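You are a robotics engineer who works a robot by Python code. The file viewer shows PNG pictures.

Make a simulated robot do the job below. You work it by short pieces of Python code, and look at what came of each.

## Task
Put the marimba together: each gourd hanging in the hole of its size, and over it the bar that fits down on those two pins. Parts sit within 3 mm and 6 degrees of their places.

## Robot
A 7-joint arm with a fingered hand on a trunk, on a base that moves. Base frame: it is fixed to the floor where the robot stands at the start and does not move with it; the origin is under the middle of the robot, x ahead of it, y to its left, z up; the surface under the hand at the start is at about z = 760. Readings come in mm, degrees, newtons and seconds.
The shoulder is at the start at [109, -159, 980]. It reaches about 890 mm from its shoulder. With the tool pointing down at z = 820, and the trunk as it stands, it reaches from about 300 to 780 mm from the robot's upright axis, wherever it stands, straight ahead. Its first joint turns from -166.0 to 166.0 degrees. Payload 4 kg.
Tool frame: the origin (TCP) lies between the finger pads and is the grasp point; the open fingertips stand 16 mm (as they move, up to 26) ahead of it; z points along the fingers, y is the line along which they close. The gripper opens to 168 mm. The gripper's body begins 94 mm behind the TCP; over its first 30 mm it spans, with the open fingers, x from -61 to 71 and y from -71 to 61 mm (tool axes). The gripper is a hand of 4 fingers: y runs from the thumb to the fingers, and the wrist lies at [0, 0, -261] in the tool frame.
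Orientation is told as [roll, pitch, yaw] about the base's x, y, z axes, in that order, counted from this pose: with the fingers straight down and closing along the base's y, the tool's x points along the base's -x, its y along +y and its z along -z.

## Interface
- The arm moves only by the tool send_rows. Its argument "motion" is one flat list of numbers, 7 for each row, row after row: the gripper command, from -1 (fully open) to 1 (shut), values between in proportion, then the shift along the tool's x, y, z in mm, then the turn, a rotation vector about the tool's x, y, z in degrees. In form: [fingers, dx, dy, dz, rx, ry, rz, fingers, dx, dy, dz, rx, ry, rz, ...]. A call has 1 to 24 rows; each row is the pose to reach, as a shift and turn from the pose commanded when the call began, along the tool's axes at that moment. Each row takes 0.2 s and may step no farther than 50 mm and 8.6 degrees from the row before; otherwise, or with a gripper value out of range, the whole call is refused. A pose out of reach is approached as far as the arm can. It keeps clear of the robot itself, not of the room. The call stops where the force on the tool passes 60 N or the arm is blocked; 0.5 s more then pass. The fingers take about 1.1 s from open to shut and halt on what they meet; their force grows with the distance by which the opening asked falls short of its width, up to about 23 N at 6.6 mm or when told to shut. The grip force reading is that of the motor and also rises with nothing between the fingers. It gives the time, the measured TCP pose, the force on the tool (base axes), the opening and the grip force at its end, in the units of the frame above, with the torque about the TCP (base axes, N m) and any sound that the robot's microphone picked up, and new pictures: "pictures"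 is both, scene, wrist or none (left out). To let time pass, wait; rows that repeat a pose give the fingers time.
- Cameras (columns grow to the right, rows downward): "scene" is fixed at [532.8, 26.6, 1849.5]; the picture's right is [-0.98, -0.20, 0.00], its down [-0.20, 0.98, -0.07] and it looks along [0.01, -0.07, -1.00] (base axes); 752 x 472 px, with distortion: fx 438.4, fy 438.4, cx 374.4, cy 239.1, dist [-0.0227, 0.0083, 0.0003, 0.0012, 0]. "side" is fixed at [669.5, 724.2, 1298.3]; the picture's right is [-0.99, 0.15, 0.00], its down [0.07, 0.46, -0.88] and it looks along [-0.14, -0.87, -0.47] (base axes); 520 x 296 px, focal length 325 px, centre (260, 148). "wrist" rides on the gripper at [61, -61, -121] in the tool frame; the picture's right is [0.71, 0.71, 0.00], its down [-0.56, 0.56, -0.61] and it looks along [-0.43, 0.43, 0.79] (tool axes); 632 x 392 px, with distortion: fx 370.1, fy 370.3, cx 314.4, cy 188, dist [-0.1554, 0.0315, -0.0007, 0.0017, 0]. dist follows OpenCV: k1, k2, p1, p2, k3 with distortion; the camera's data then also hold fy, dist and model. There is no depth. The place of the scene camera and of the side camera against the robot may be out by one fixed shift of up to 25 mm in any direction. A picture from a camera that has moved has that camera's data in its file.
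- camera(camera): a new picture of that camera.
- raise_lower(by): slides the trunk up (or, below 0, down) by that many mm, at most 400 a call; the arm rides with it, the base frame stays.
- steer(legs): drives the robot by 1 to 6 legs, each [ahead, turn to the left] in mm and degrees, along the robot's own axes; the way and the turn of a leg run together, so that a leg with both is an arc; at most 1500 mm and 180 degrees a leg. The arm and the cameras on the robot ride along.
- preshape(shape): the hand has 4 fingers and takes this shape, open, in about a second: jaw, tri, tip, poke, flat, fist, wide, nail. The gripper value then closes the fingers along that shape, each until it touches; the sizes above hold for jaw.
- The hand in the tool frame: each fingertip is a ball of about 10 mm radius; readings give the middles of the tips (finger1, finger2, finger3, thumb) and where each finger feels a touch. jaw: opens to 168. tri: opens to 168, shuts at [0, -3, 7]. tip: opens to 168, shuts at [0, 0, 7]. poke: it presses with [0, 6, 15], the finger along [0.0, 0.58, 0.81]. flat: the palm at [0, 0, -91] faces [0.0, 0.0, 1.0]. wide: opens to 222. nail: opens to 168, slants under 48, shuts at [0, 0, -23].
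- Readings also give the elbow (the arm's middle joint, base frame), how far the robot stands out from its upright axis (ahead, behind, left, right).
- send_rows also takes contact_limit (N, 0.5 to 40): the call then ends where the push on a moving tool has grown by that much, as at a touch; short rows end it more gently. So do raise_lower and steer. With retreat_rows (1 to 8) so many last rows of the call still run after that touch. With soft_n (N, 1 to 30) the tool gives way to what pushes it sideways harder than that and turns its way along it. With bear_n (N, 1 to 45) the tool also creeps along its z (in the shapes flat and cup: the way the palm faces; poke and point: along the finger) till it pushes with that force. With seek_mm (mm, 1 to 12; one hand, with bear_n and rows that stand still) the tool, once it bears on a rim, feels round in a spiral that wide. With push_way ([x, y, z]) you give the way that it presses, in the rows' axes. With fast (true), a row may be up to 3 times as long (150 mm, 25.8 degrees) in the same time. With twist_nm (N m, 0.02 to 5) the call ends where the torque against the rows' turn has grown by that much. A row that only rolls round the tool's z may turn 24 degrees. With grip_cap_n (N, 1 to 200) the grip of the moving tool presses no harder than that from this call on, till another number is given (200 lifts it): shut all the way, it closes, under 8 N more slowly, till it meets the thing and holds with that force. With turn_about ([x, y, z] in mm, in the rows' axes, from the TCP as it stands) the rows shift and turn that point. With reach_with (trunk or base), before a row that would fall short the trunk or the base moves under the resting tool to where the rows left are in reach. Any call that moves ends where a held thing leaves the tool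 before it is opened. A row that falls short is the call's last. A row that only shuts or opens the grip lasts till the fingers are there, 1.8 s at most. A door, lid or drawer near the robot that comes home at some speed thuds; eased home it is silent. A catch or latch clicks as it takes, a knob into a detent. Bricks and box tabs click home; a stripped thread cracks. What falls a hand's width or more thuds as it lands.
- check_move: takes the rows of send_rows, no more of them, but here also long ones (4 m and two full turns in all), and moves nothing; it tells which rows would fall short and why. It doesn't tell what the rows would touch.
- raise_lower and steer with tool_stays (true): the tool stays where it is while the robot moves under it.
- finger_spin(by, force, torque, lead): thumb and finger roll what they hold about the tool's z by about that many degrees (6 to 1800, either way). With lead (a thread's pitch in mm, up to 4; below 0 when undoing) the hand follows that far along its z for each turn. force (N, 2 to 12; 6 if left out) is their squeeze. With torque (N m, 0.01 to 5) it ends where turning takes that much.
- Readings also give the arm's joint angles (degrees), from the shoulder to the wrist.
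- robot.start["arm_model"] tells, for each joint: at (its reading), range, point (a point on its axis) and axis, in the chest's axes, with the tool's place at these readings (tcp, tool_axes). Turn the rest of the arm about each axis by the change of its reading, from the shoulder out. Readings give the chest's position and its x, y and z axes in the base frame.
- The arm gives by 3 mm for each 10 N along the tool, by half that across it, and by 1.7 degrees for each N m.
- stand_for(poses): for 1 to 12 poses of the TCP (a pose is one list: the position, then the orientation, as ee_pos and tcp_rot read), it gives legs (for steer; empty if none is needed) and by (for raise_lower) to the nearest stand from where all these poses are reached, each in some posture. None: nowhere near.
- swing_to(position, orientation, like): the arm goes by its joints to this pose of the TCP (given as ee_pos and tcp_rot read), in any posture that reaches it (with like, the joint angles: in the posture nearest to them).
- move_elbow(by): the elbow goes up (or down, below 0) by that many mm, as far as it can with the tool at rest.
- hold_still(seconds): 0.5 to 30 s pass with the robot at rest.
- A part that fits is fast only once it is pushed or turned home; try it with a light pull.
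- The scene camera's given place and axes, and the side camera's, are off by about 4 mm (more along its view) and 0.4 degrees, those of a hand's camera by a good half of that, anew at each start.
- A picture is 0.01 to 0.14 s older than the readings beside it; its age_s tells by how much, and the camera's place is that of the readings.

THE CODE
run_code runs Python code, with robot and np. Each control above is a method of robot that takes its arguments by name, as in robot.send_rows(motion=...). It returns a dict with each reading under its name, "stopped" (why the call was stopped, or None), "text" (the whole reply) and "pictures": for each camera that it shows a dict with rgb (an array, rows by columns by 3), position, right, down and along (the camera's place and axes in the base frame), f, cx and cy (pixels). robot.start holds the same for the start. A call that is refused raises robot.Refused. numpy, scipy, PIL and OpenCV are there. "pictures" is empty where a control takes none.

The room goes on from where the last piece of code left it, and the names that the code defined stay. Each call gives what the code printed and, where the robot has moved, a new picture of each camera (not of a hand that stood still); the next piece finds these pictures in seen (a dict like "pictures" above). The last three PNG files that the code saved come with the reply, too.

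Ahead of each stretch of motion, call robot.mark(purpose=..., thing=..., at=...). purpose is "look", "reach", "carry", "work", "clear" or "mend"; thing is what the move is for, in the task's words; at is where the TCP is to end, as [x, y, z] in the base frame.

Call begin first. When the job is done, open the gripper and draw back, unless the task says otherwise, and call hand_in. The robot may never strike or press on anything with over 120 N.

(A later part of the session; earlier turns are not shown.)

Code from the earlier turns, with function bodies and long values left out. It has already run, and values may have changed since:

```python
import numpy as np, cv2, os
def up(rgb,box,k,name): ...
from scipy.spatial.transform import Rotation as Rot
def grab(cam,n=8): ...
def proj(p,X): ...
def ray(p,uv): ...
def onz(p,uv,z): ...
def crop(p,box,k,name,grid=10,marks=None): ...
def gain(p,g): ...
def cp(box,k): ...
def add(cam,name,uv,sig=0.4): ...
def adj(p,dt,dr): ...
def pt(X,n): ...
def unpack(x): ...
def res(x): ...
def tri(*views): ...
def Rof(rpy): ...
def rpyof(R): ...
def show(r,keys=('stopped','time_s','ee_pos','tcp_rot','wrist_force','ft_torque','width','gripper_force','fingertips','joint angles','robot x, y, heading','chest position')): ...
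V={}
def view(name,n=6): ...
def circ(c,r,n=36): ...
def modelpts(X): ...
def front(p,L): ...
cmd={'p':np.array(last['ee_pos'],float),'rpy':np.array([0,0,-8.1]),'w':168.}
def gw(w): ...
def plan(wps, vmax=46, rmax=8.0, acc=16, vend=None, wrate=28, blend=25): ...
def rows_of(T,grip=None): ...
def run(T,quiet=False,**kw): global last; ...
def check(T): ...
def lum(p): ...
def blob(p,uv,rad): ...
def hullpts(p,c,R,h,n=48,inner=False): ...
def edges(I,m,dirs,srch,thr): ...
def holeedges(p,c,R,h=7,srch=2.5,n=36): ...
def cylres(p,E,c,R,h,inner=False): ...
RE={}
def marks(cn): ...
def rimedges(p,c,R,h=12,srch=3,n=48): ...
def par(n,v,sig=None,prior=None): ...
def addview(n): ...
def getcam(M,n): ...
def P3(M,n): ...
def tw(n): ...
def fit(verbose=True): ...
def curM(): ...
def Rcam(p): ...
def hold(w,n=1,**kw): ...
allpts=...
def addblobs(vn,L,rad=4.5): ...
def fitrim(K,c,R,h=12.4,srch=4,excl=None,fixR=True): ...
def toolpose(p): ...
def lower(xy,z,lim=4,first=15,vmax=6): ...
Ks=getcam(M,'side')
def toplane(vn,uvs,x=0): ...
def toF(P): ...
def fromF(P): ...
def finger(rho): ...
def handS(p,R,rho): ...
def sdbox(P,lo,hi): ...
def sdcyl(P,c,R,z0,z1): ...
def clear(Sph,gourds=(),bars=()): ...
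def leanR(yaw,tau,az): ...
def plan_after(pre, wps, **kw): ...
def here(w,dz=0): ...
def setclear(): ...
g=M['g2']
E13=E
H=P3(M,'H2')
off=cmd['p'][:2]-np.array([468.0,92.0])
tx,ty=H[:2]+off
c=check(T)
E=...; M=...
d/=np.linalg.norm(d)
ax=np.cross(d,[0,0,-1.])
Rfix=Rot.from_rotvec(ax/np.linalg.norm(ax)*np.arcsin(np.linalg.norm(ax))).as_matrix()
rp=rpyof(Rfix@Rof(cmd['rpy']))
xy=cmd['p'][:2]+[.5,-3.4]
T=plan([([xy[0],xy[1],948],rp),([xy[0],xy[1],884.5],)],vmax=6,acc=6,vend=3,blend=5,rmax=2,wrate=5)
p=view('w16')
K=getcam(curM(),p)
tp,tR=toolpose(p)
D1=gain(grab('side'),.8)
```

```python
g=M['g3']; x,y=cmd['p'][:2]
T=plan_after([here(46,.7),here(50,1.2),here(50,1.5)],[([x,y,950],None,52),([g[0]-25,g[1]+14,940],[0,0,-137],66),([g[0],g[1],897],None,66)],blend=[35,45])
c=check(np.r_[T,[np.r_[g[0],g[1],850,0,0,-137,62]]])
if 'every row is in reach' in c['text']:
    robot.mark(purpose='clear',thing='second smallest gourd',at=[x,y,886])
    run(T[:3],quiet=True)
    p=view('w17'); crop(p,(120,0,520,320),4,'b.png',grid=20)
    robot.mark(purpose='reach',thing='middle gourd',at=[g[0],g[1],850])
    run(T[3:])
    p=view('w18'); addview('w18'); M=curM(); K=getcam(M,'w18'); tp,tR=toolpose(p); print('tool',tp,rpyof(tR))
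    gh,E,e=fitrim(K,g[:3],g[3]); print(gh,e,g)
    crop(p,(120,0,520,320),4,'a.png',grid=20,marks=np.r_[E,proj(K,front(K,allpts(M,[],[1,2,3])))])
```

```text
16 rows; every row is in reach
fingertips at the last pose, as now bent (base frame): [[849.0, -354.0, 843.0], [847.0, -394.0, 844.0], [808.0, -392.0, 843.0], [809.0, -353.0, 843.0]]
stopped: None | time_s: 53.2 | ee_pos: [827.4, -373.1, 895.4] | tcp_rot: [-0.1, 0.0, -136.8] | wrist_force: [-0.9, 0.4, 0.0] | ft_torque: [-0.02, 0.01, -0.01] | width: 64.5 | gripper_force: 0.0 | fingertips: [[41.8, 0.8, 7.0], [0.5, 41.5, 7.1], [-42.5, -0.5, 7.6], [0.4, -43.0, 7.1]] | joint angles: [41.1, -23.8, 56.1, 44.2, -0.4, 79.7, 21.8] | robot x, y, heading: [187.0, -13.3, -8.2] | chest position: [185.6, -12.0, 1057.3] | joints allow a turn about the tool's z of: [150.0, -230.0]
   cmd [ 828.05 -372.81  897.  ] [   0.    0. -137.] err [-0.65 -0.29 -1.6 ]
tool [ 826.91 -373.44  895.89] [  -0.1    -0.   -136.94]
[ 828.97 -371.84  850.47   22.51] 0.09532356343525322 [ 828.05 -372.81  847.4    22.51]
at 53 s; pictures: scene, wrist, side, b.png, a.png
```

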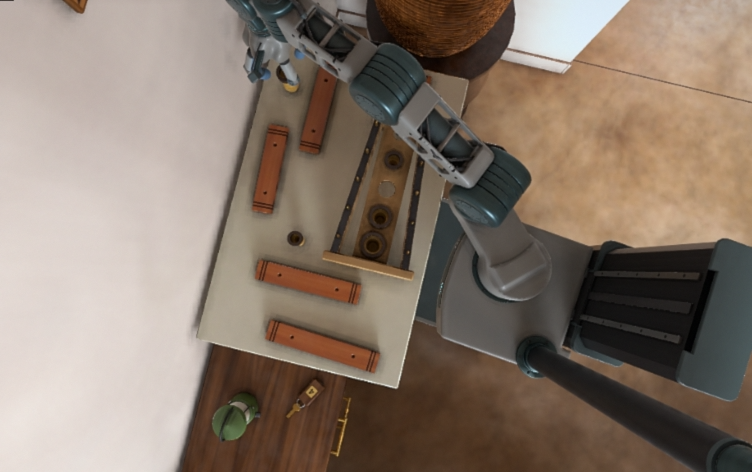

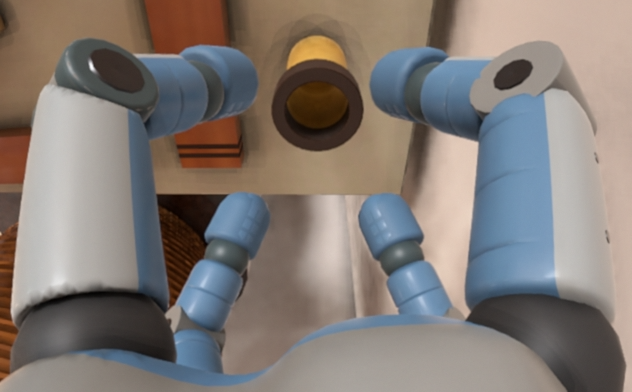

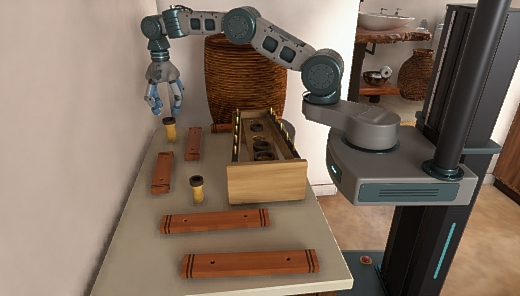

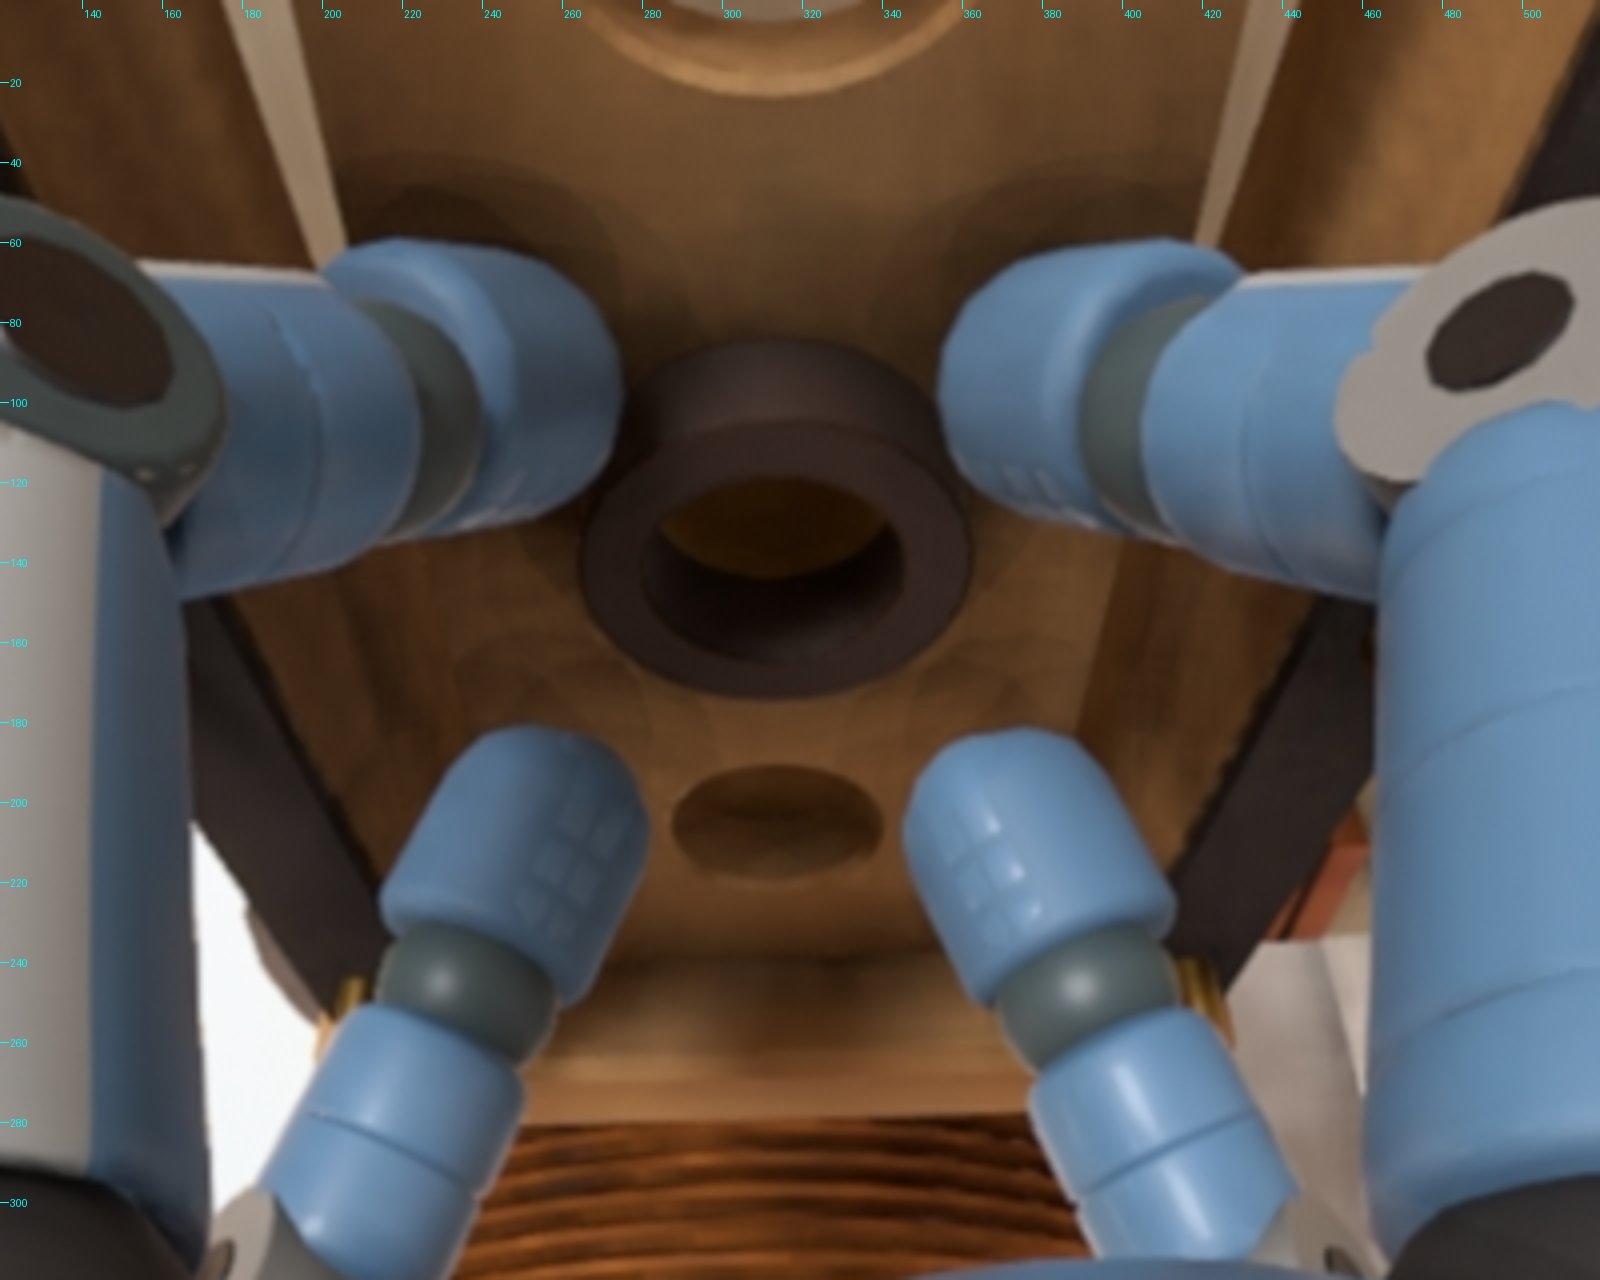

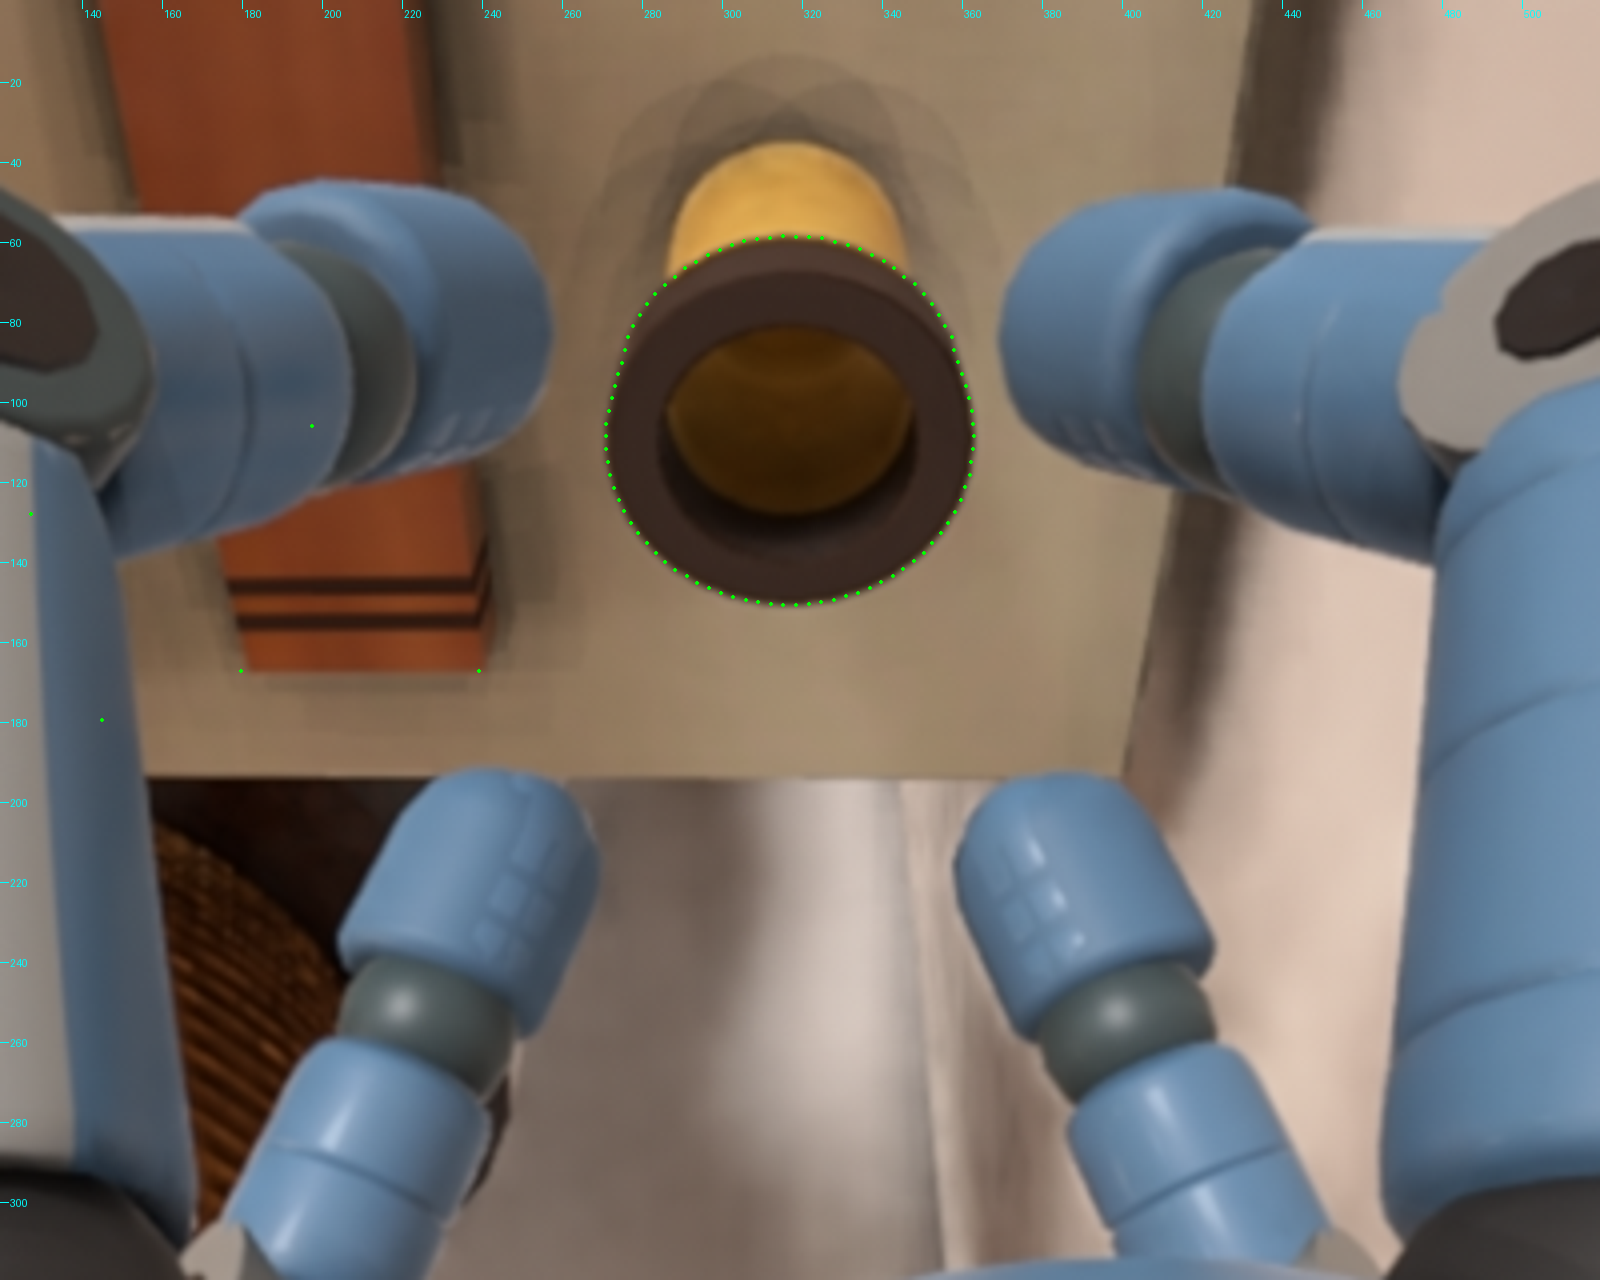

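```python
RE['w18',3]=E
def grasp(pos,wopen,wshut,cap=10,rpy=None):
    T=plan([(pos,rpy,wopen)],vmax=20,acc=10)
    T=np.r_[T,[np.r_[T[-1][:6],wopen]],[np.r_[T[-1][:6],wshut]]]
    return run(T,grip_cap_n=cap)
r=grasp([829.3,-372.8,851.3],62,30)
p=view('w19'); crop(p,(120,0,520,320),4,'b.png',grid=20)
ok=all(t is not None for t in r.get('touch',[None]))
H=P3(M,'H3'); print(H,ok)
if ok:
    T=plan([([824,-369,900],),([700,-271,1008],),([H[0]+12,H[1]-9,1008],),([H[0]-.4,H[1]-.8,972],)],blend=[25,50,25],vmax=42)
    c=check(T)
    if 'every row is in reach' in c['text']:
        robot.mark(purpose='carry',thing='middle gourd',at=[H[0],H[1],878])
        run(T); p=view('w20'); addview('w20'); M=curM(); K=getcam(M,'w20'); tp,tR=toolpose(p); print('tool',tp,rpyof(tR))
        gh,E,e=fitrim(K,tp-[0,0,1],g[3]); print(gh,e,'in tool',tR.T@(gh[:3]-tp))
        crop(p,(120,0,520,320),4,'a.png',grid=20,marks=np.r_[E,proj(K,front(K,allpts(M,[1],[1,2,3,4,5])))])
```

```text
stopped: None | time_s: 55.7 | ee_pos: [829.4, -373.7, 850.0] | tcp_rot: [-0.1, 0.0, -136.8] | wrist_force: [0.3, 0.2, 0.3] | ft_torque: [0.02, 0.0, 0.01] | width: 42.4 | gripper_force: 10.2 | fingertips: [[29.3, 0.5, 5.7], [0.2, 29.9, 6.2], [-29.4, -0.2, 6.2], [0.4, -29.2, 6.1]] | joint angles: [43.1, -26.5, 59.9, 46.2, -0.3, 74.0, 22.3] | robot x, y, heading: [187.0, -13.3, -8.2] | chest position: [185.0, -13.9, 1056.0] | mean force: [0.08, 0.22, 0.08] | touch: [[21.1, 1.1, 6.5], [-1.5, 23.2, 6.2], [-22.5, -0.4, 6.2], [0.4, -21.5, 6.1]] | joints allow a turn about the tool's z of: [150.0, -240.0]
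   cmd [ 829.3 -372.8  851.3] [   0.    0. -137.] err [ 0.1 -0.9 -1.3]
[ 537.97 -142.8   859.9 ] True
14 rows; every row is in reach
fingertips at the last pose, as now bent (base frame): [[559.0, -124.0, 966.0], [558.0, -166.0, 966.0], [517.0, -163.0, 966.0], [518.0, -122.0, 966.0]]
stopped: None | time_s: 59.0 | ee_pos: [538.1, -143.1, 971.1] | tcp_rot: [0.0, 0.0, -136.8] | wrist_force: [0.0, 0.1, -1.0] | ft_torque: [0.01, 0.01, 0.0] | width: 42.4 | gripper_force: 9.8 | fingertips: [[29.3, 0.5, 5.7], [0.2, 29.9, 6.2], [-29.4, -0.2, 6.2], [0.4, -29.2, 6.1]] | joint angles: [65.2, -82.1, -13.4, 128.3, -0.1, 65.2, 55.7] | robot x, y, heading: [187.0, -13.3, -8.2] | chest position: [185.9, -12.9, 1059.9] | touch: [[23.4, 1.0, 5.9], [-0.9, 22.7, 6.4], [-22.1, -1.1, 6.3], [1.2, -21.9, 5.7]] | joints allow a turn about the tool's z of: [110.0, -220.0]
   cmd [ 537.57 -143.6   972.  ] [   0.    0. -137.] err [ 0.53  0.5  -0.9 ]
tool [ 536.85 -142.69  972.88] [   0.04   -0.04 -136.88]
[ 538.16 -140.86  974.12   22.51] 0.18040201118015675 in tool [ 2.21 -0.44 -1.25]
at 59 s; pictures: scene, wrist, side, b.png, a.png
```

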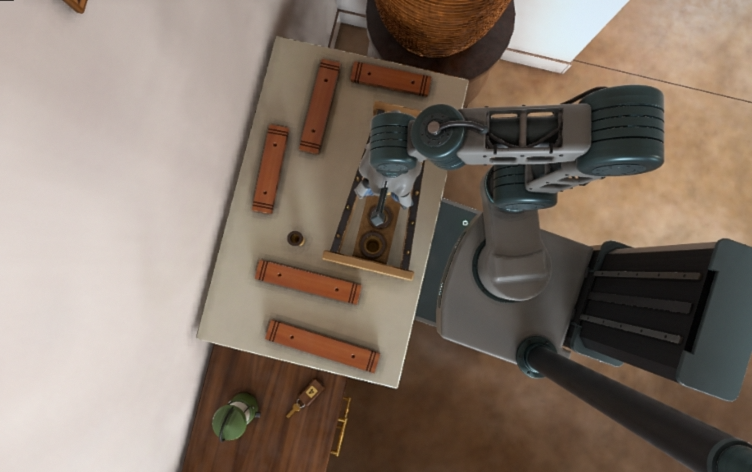

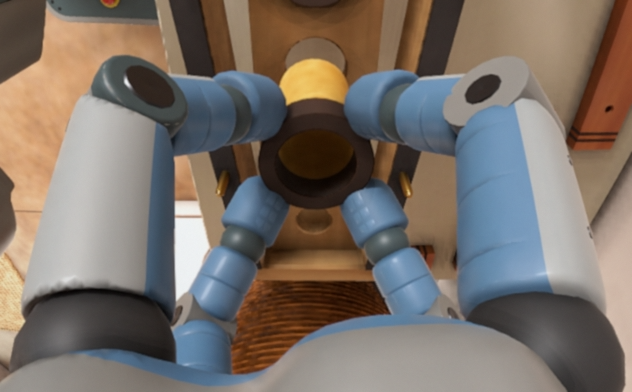

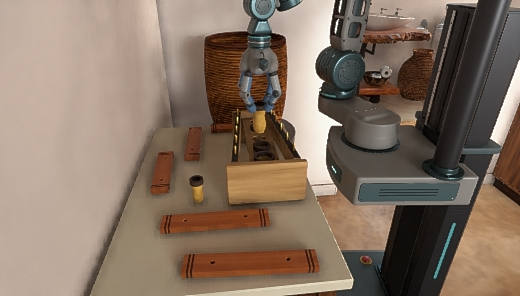

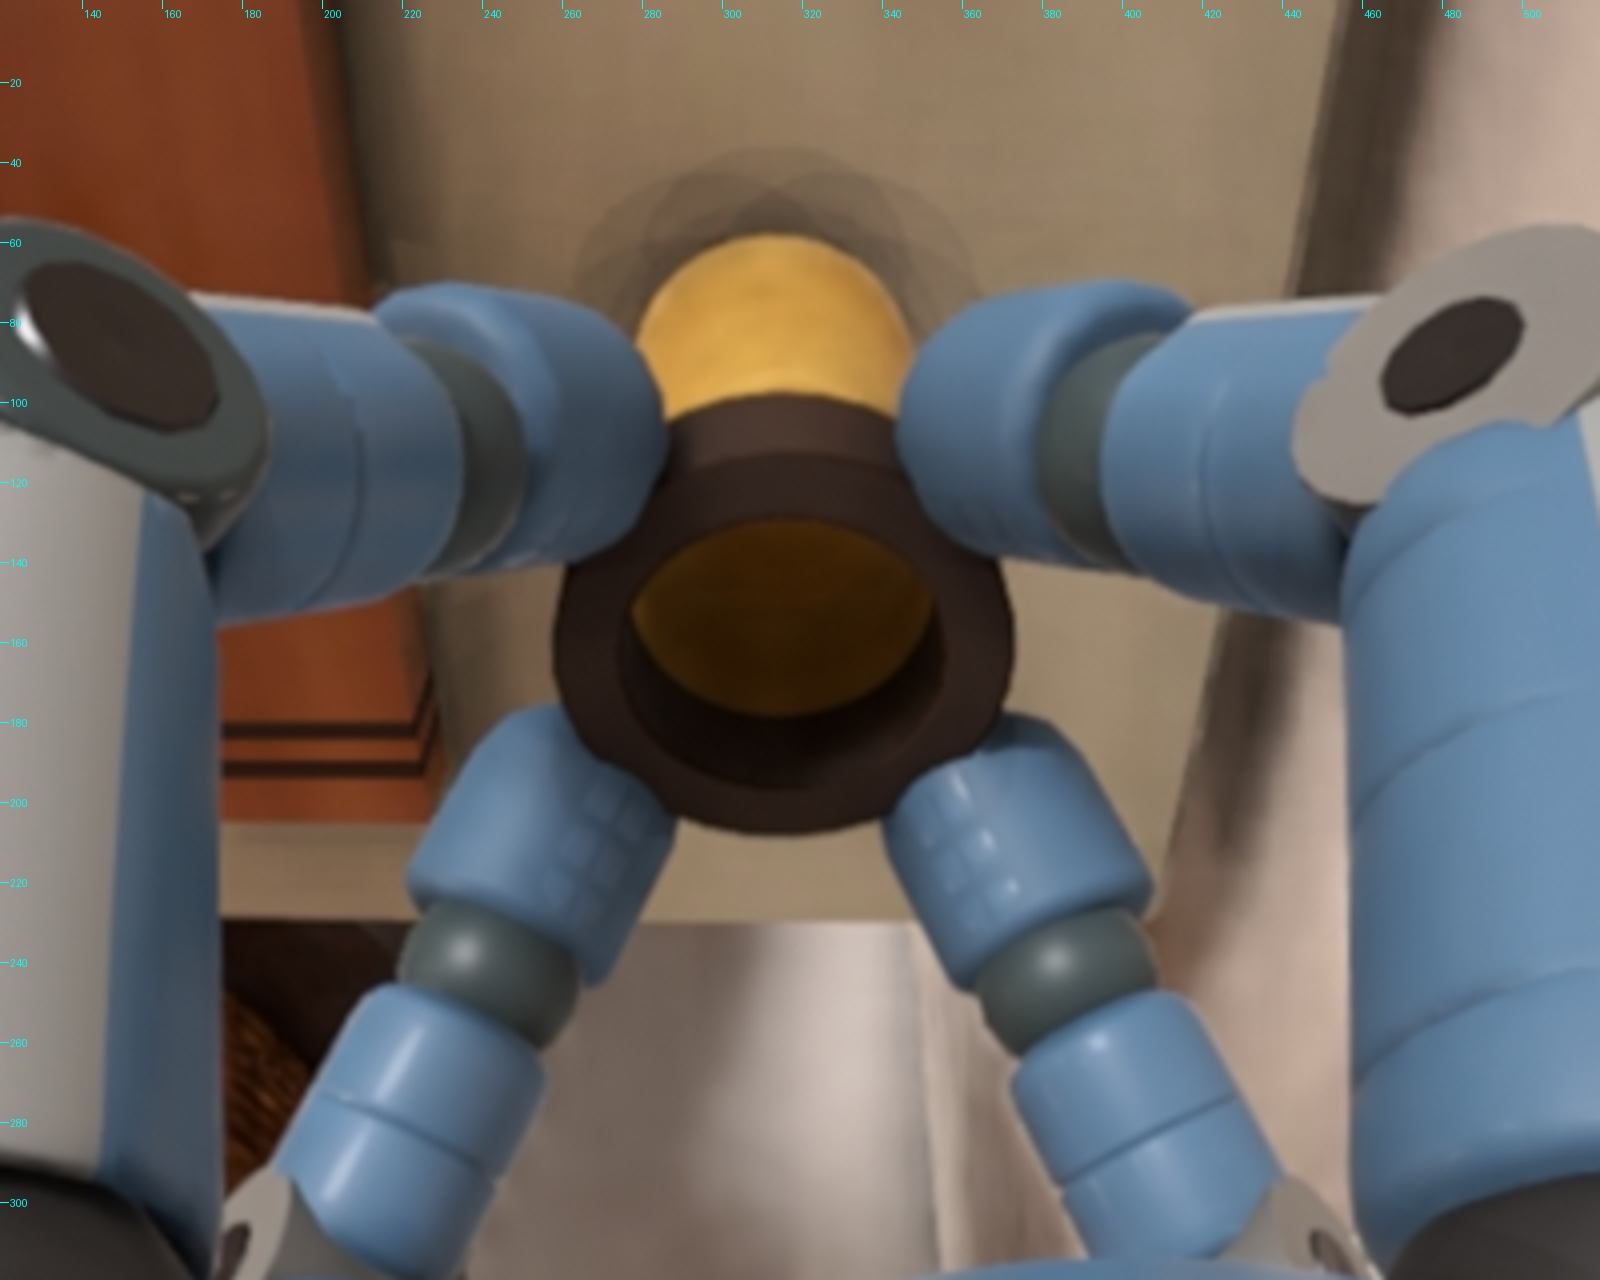

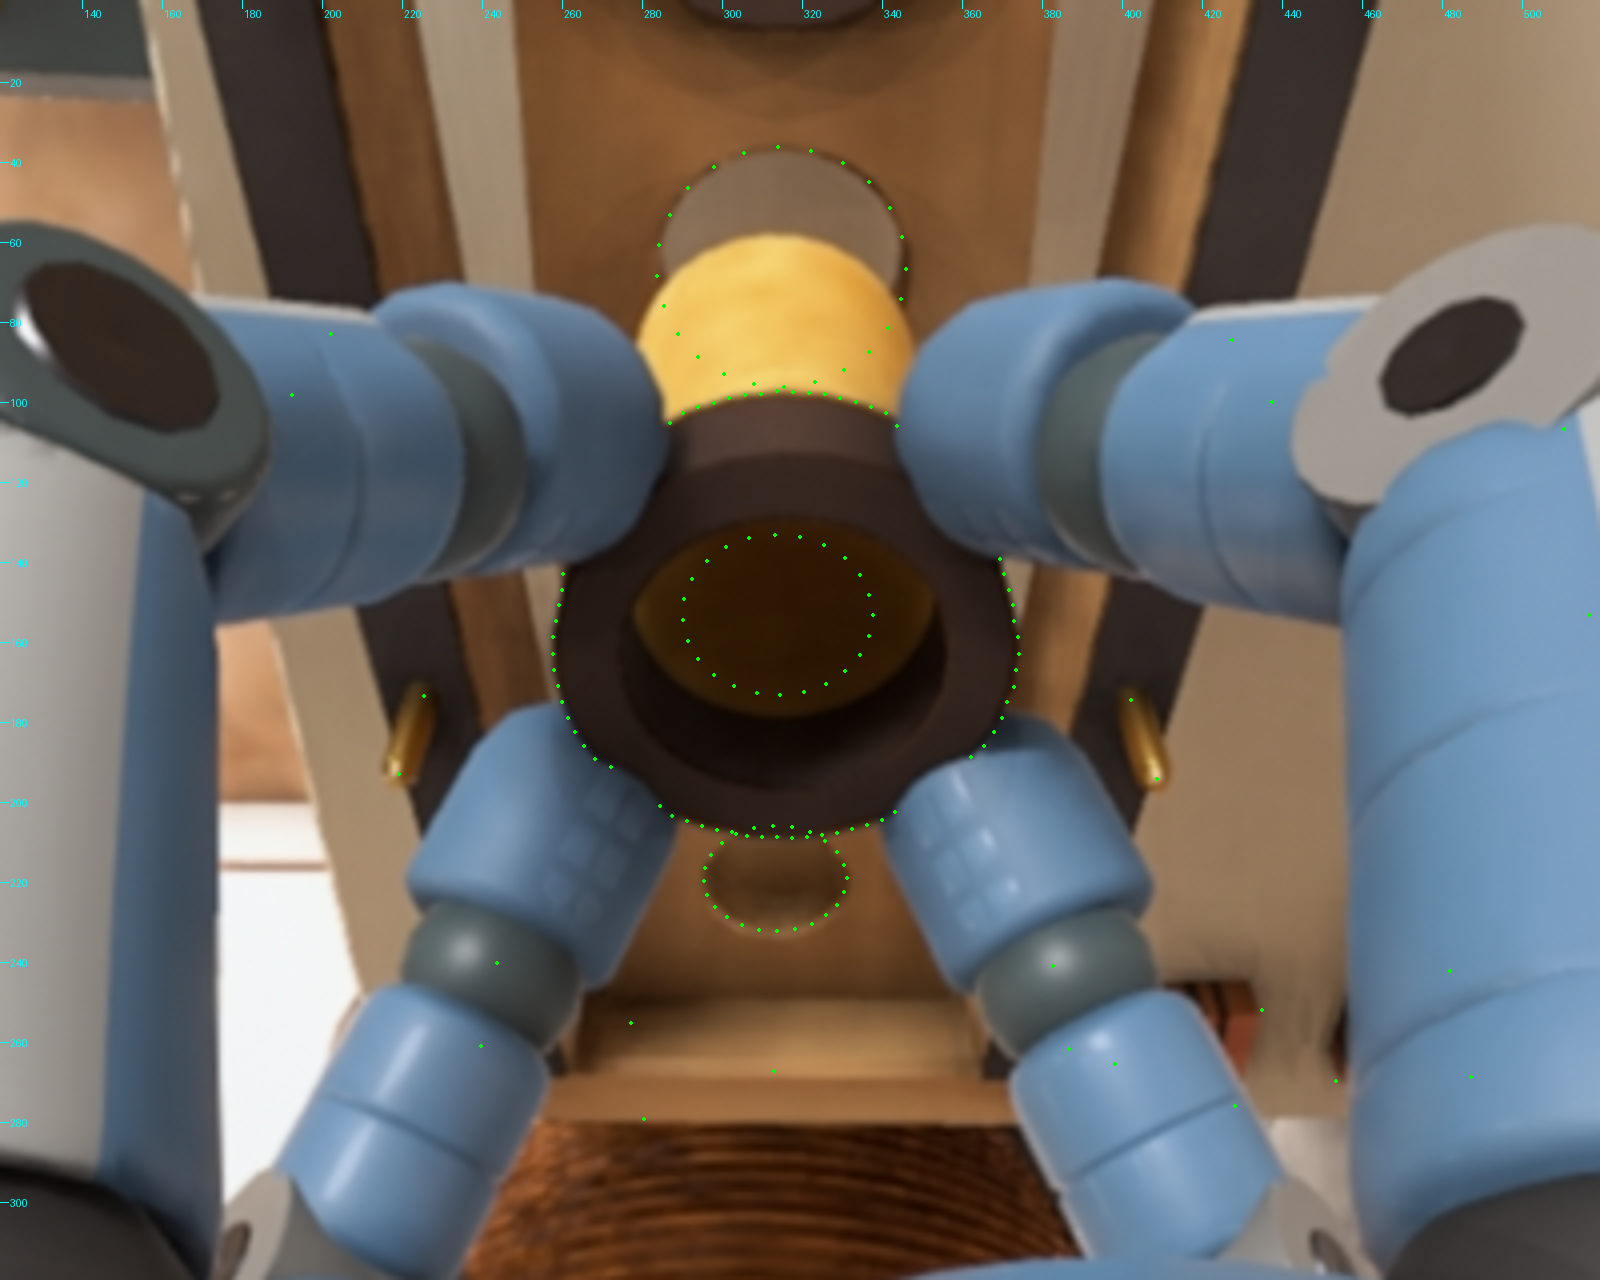

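```python
print(clear(handS(np.r_[H[:2],878.5],Rof([0,0,-137]),34),gourds=[2,4,5]))
r=lower([537.6,-143.4],878.3)
p=view('w21'); K=getcam(curM(),p); tp,tR=toolpose(p); print('tool',tp,rpyof(tR))
crop(p,(120,0,520,320),4,'a.png',grid=20,marks=proj(K,front(K,allpts(M))))
```

```text
{'plate5': 117.4, 'plate1': 117.4, 'shelf': 0.8, 'rail': 11.9, 'pin': 14.5, 'g2': 14.9, 'g4': 9.9, 'g5': 66.2}
stopped: None | time_s: 63.2 | ee_pos: [537.1, -143.4, 878.5] | tcp_rot: [-0.1, 0.0, -136.8] | wrist_force: [0.0, 0.0, 0.5] | ft_torque: [-0.01, 0.02, 0.02] | width: 42.4 | gripper_force: 9.9 | fingertips: [[29.3, 0.5, 5.7], [0.2, 29.9, 6.2], [-29.4, -0.2, 6.2], [0.4, -29.2, 6.1]] | joint angles: [64.0, -80.6, -3.1, 139.5, -0.1, 43.7, 55.5] | robot x, y, heading: [187.0, -13.3, -8.2] | chest position: [185.9, -12.9, 1059.9] | touch: [[22.7, 1.3, 6.0], [-1.2, 22.9, 5.8], [-22.0, -1.5, 5.7], [1.0, -21.7, 6.7]] | joints allow a turn about the tool's z of: [120.0, -220.0]
   cmd [ 537.6 -143.4  878.3] [   0.    0. -137.] err [-0.5  0.   0.2]
tool [ 536.03 -143.09  877.7 ] [  -0.1   -0.1 -136.9]
at 63 s; pictures: scene, wrist, side, a.png
```

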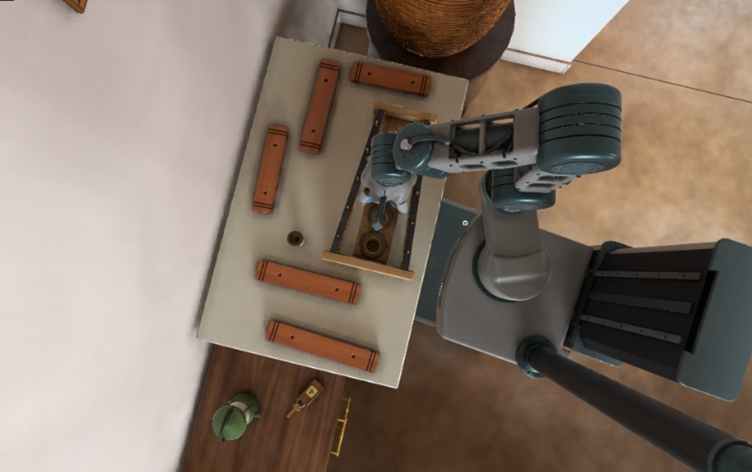

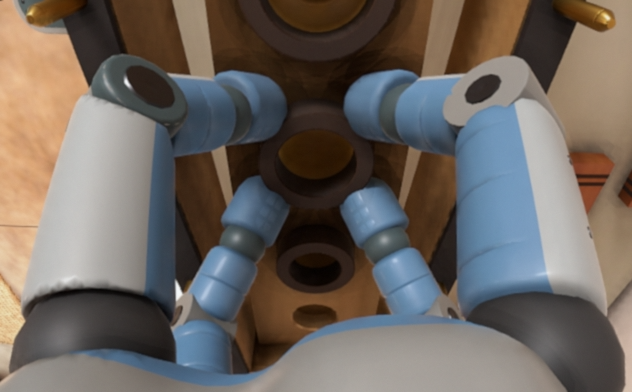

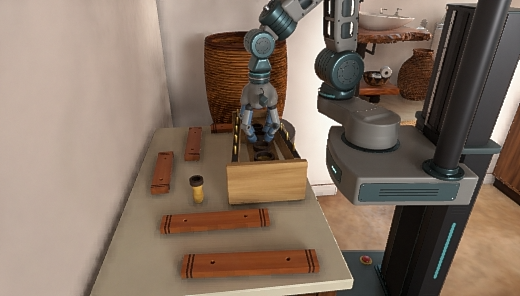

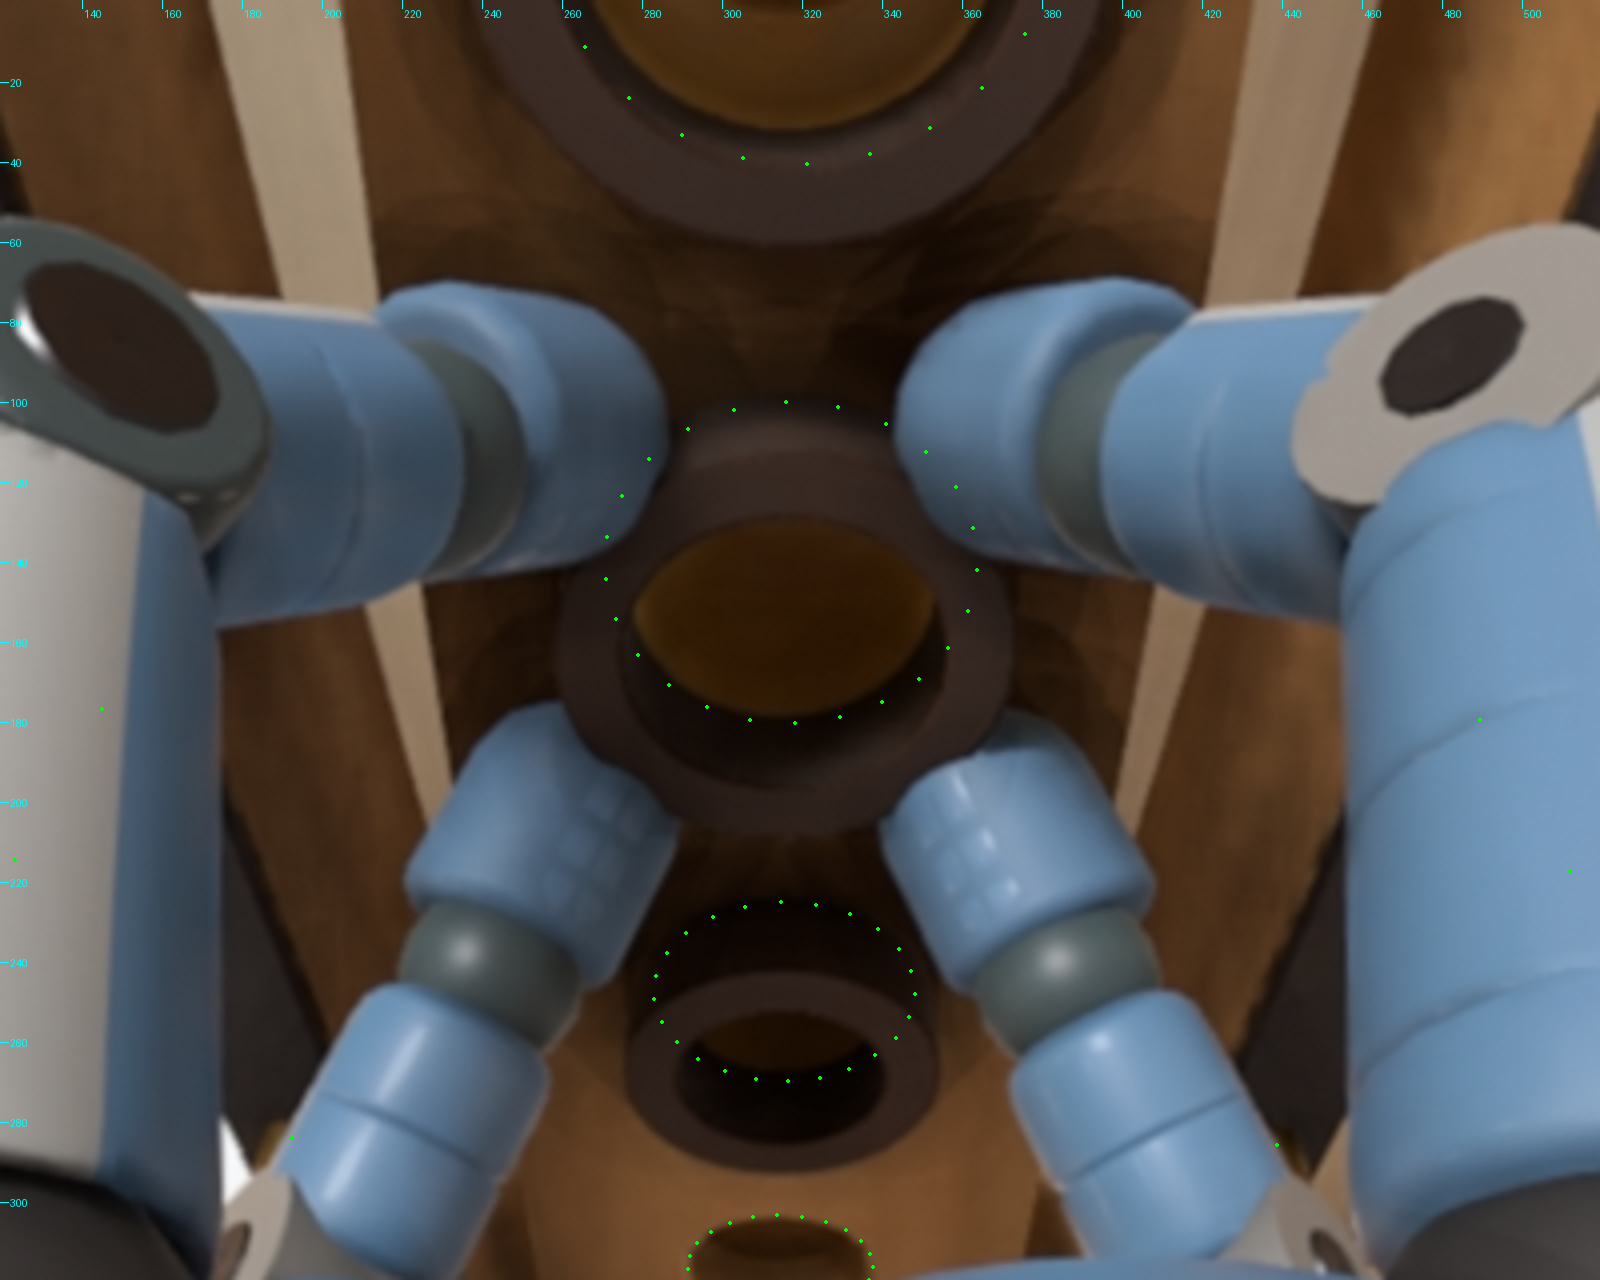

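```python
g=M['g1']; x,y=cmd['p'][:2]
T=plan_after([here(51,.3),here(54,.6)],[([x,y,950],None,54),([g[0]-18,g[1]-14,945],None,56),([g[0],g[1],880],None,56)],blend=[35,45])
print(min(min(clear(handS(q[:3],Rof(q[3:6]),q[6]/2+8),gourds=[2,4,5]).values()) for q in T[3:]))
c=check(np.r_[T,[np.r_[g[0],g[1],834,0,0,-137,62]]])
if 'every row is in reach' in c['text']:
    robot.mark(purpose='clear',thing='middle gourd',at=[x,y,879])
    run(T[:2],quiet=True)
    robot.mark(purpose='reach',thing='smallest gourd',at=[g[0],g[1],834])
    run(T[2:])
    p=view('w22'); addview('w22'); M=curM(); K=getcam(M,'w22'); tp,tR=toolpose(p); print('tool',tp,rpyof(tR))
    gh,E,e=fitrim(K,g[:3],g[3]); print(gh,e,g)
    crop(p,(120,0,520,320),4,'a.png',grid=20,marks=np.r_[E,proj(K,front(K,allpts(M,[],[1,2,3])))])
    print(clear(handS(np.r_[P3(M,'H1')[:2],879],Rof([0,0,-137]),30),gourds=[2,3,4,5]),clear(handS(np.r_[P3(M,'H1')[:2],883],Rof([0,0,-137]),29),gourds=[2,3,4,5]))
```

```text
22.3
13 rows; every row is in reach
fingertips at the last pose, as now bent (base frame): [[748.0, 28.0, 828.0], [748.0, -14.0, 828.0], [706.0, -11.0, 828.0], [707.0, 30.0, 828.0]]
stopped: None | time_s: 67.1 | ee_pos: [728.1, 7.0, 879.2] | tcp_rot: [-0.1, 0.0, -136.9] | wrist_force: [-0.3, 0.6, 0.8] | ft_torque: [0.0, 0.0, 0.0] | width: 56.3 | gripper_force: 0.1 | fingertips: [[36.5, 0.1, 7.4], [-0.6, 37.2, 6.4], [-36.8, 0.1, 7.1], [0.1, -36.3, 5.4]] | joint angles: [41.2, -71.8, 27.0, 98.0, -0.1, 55.1, 69.5] | robot x, y, heading: [187.0, -13.3, -8.2] | chest position: [184.7, -12.9, 1057.3] | joints allow a turn about the tool's z of: [100.0, -240.0]
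   cmd [726.47   8.66 880.  ] [   0.    0. -137.] err [ 1.63 -1.66 -0.8 ]
tool [727.72   8.08 878.9 ] [  -0.05   -0.14 -136.85]
[727.31   9.92 834.42  17.63] 0.055564093492310916 [726.47   8.66 831.41  17.63]
{'plate5': 246.6, 'plate1': -3.4, 'shelf': 1.3, 'rail': 3.7, 'pin': 16.0, 'g2': 15.6, 'g3': 73.1, 'g4': 131.3, 'g5': 189.9} {'plate5': 247.6, 'plate1': -1.3, 'shelf': 5.3, 'rail': 5.0, 'pin': 18.9, 'g2': 16.4, 'g3': 74.2, 'g4': 133.0, 'g5': 191.2}
at 67 s; pictures: scene, wrist, side, a.png
```

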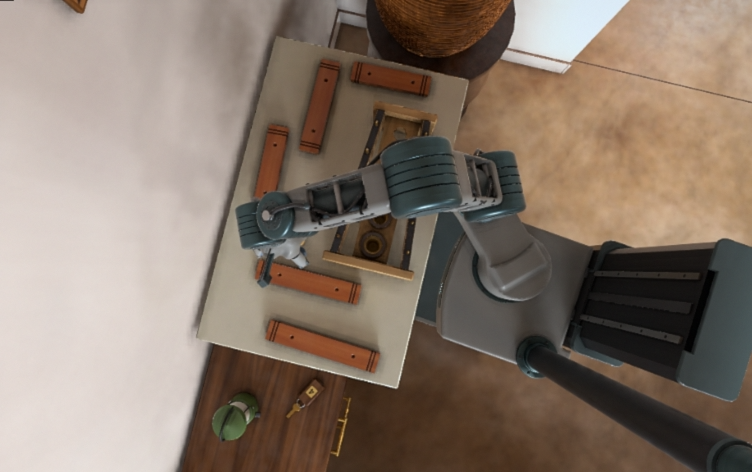

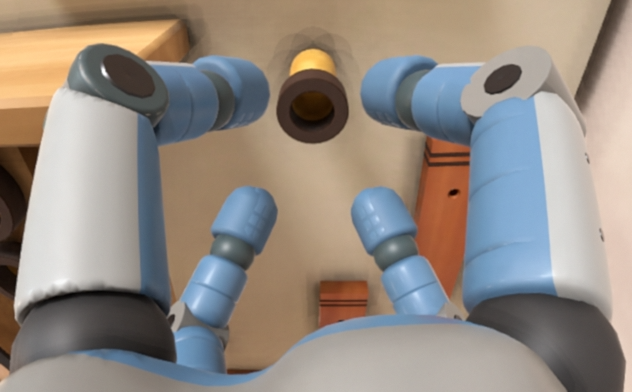

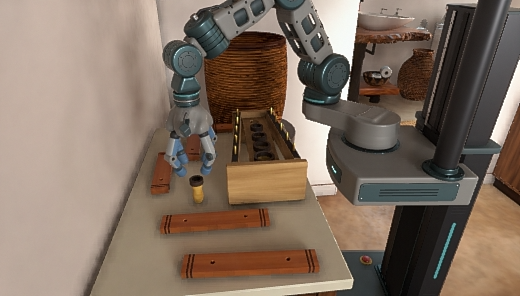

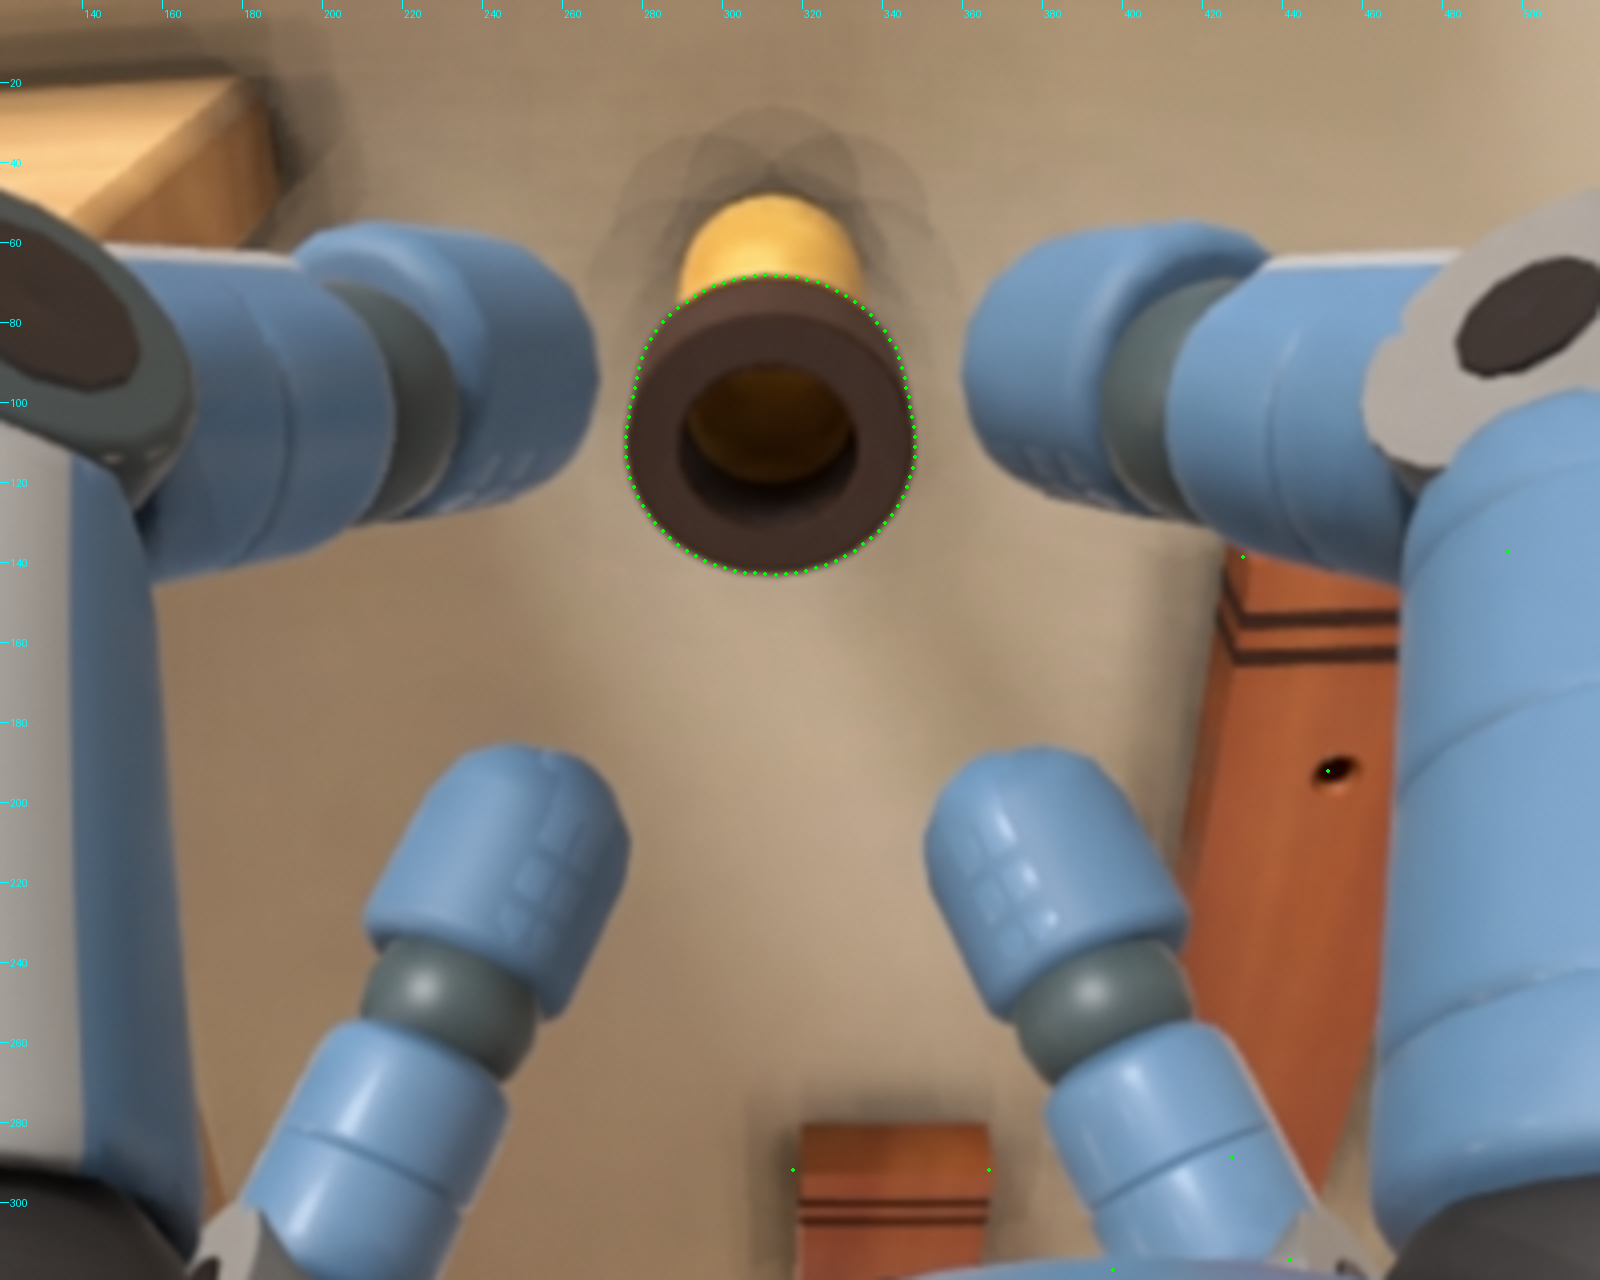

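```python
RE['w22',1]=E
r=grasp([726.5,9.0,835.3],52,22)
p=view('w23'); crop(p,(120,0,520,320),4,'b.png',grid=20)
ok=all(t is not None for t in r.get('touch',[None]))
H=P3(M,'H1'); print(H,ok)
if ok:
    T=plan([([724,4,900],),([680,-62,995],),([H[0]+8,H[1]+12,995],),([H[0]-.2,H[1]-.6,957],)],blend=[25,50,25],vmax=44)
    c=check(T)
    if 'every row is in reach' in c['text']:
        robot.mark(purpose='carry',thing='smallest gourd',at=[H[0],H[1],884])
        run(T); p=view('w24'); addview('w24'); M=curM(); K=getcam(M,'w24'); tp,tR=toolpose(p); print('tool',tp,rpyof(tR))
        gh,E,e=fitrim(K,tp-[0,0,1],g[3]); print(gh,e,'in tool',tR.T@(gh[:3]-tp))
        crop(p,(120,0,520,320),4,'a.png',grid=20,marks=np.r_[E,proj(K,front(K,allpts(M,[],[1,2,3,4,5])))])
```

```text
stopped: None | time_s: 69.1 | ee_pos: [727.8, 9.2, 835.0] | tcp_rot: [-0.1, 0.0, -136.8] | wrist_force: [0.3, 0.2, -0.1] | ft_torque: [-0.01, 0.02, 0.01] | width: 34.2 | gripper_force: 9.5 | fingertips: [[23.8, 0.3, 5.4], [0.1, 25.0, 5.6], [-24.7, -0.4, 5.9], [-0.9, -24.4, 5.7]] | joint angles: [41.1, -71.8, 32.0, 100.0, -0.1, 48.0, 69.5] | robot x, y, heading: [187.0, -13.3, -8.2] | chest position: [184.7, -12.9, 1057.3] | mean force: [-0.12, 0.1, 0.14] | touch: [[17.2, -1.8, 6.1], [1.0, 18.2, 6.4], [-18.1, 0.8, 5.3], [-1.3, -16.6, 6.5]] | joints allow a turn about the tool's z of: [100.0, -240.0]
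   cmd [726.5   9.  835.3] [   0.    0. -137.] err [ 1.3  0.2 -0.3]
[ 532.95 -275.05  859.9 ] True
13 rows; every row is in reach
fingertips at the last pose, as now bent (base frame): [[551.0, -259.0, 951.0], [550.0, -294.0, 951.0], [515.0, -293.0, 951.0], [517.0, -258.0, 951.0]]
stopped: None | time_s: 72.2 | ee_pos: [535.0, -276.8, 957.3] | tcp_rot: [-0.1, 0.1, -136.8] | wrist_force: [0.3, 0.1, 0.3] | ft_torque: [-0.02, -0.01, -0.05] | width: 31.9 | gripper_force: 10.7 | fingertips: [[23.8, 0.3, 5.4], [0.1, 25.0, 5.6], [-24.7, -0.4, 5.9], [0.1, -23.7, 7.3]] | joint angles: [78.2, -68.6, -2.6, 120.5, -0.3, 62.1, 29.3] | robot x, y, heading: [187.0, -13.3, -8.2] | chest position: [184.6, -12.9, 1056.9] | touch: [[17.0, -0.3, 6.0], [0.7, 17.4, 5.9], [-18.3, 1.3, 5.8], [-1.1, -16.9, 7.1]] | joints allow a turn about the tool's z of: [150.0, -200.0]
   cmd [ 532.75 -275.65  957.  ] [   0.    0. -137.] err [ 2.25 -1.15  0.3 ]
tool [ 534.67 -275.51  957.33] [  -0.05    0.   -136.82]
[ 535.36 -274.16  957.91   17.63] 0.2000348177633887 in tool [ 1.43 -0.51 -0.58]
at 72 s; pictures: scene, wrist, side, b.png, a.png
```

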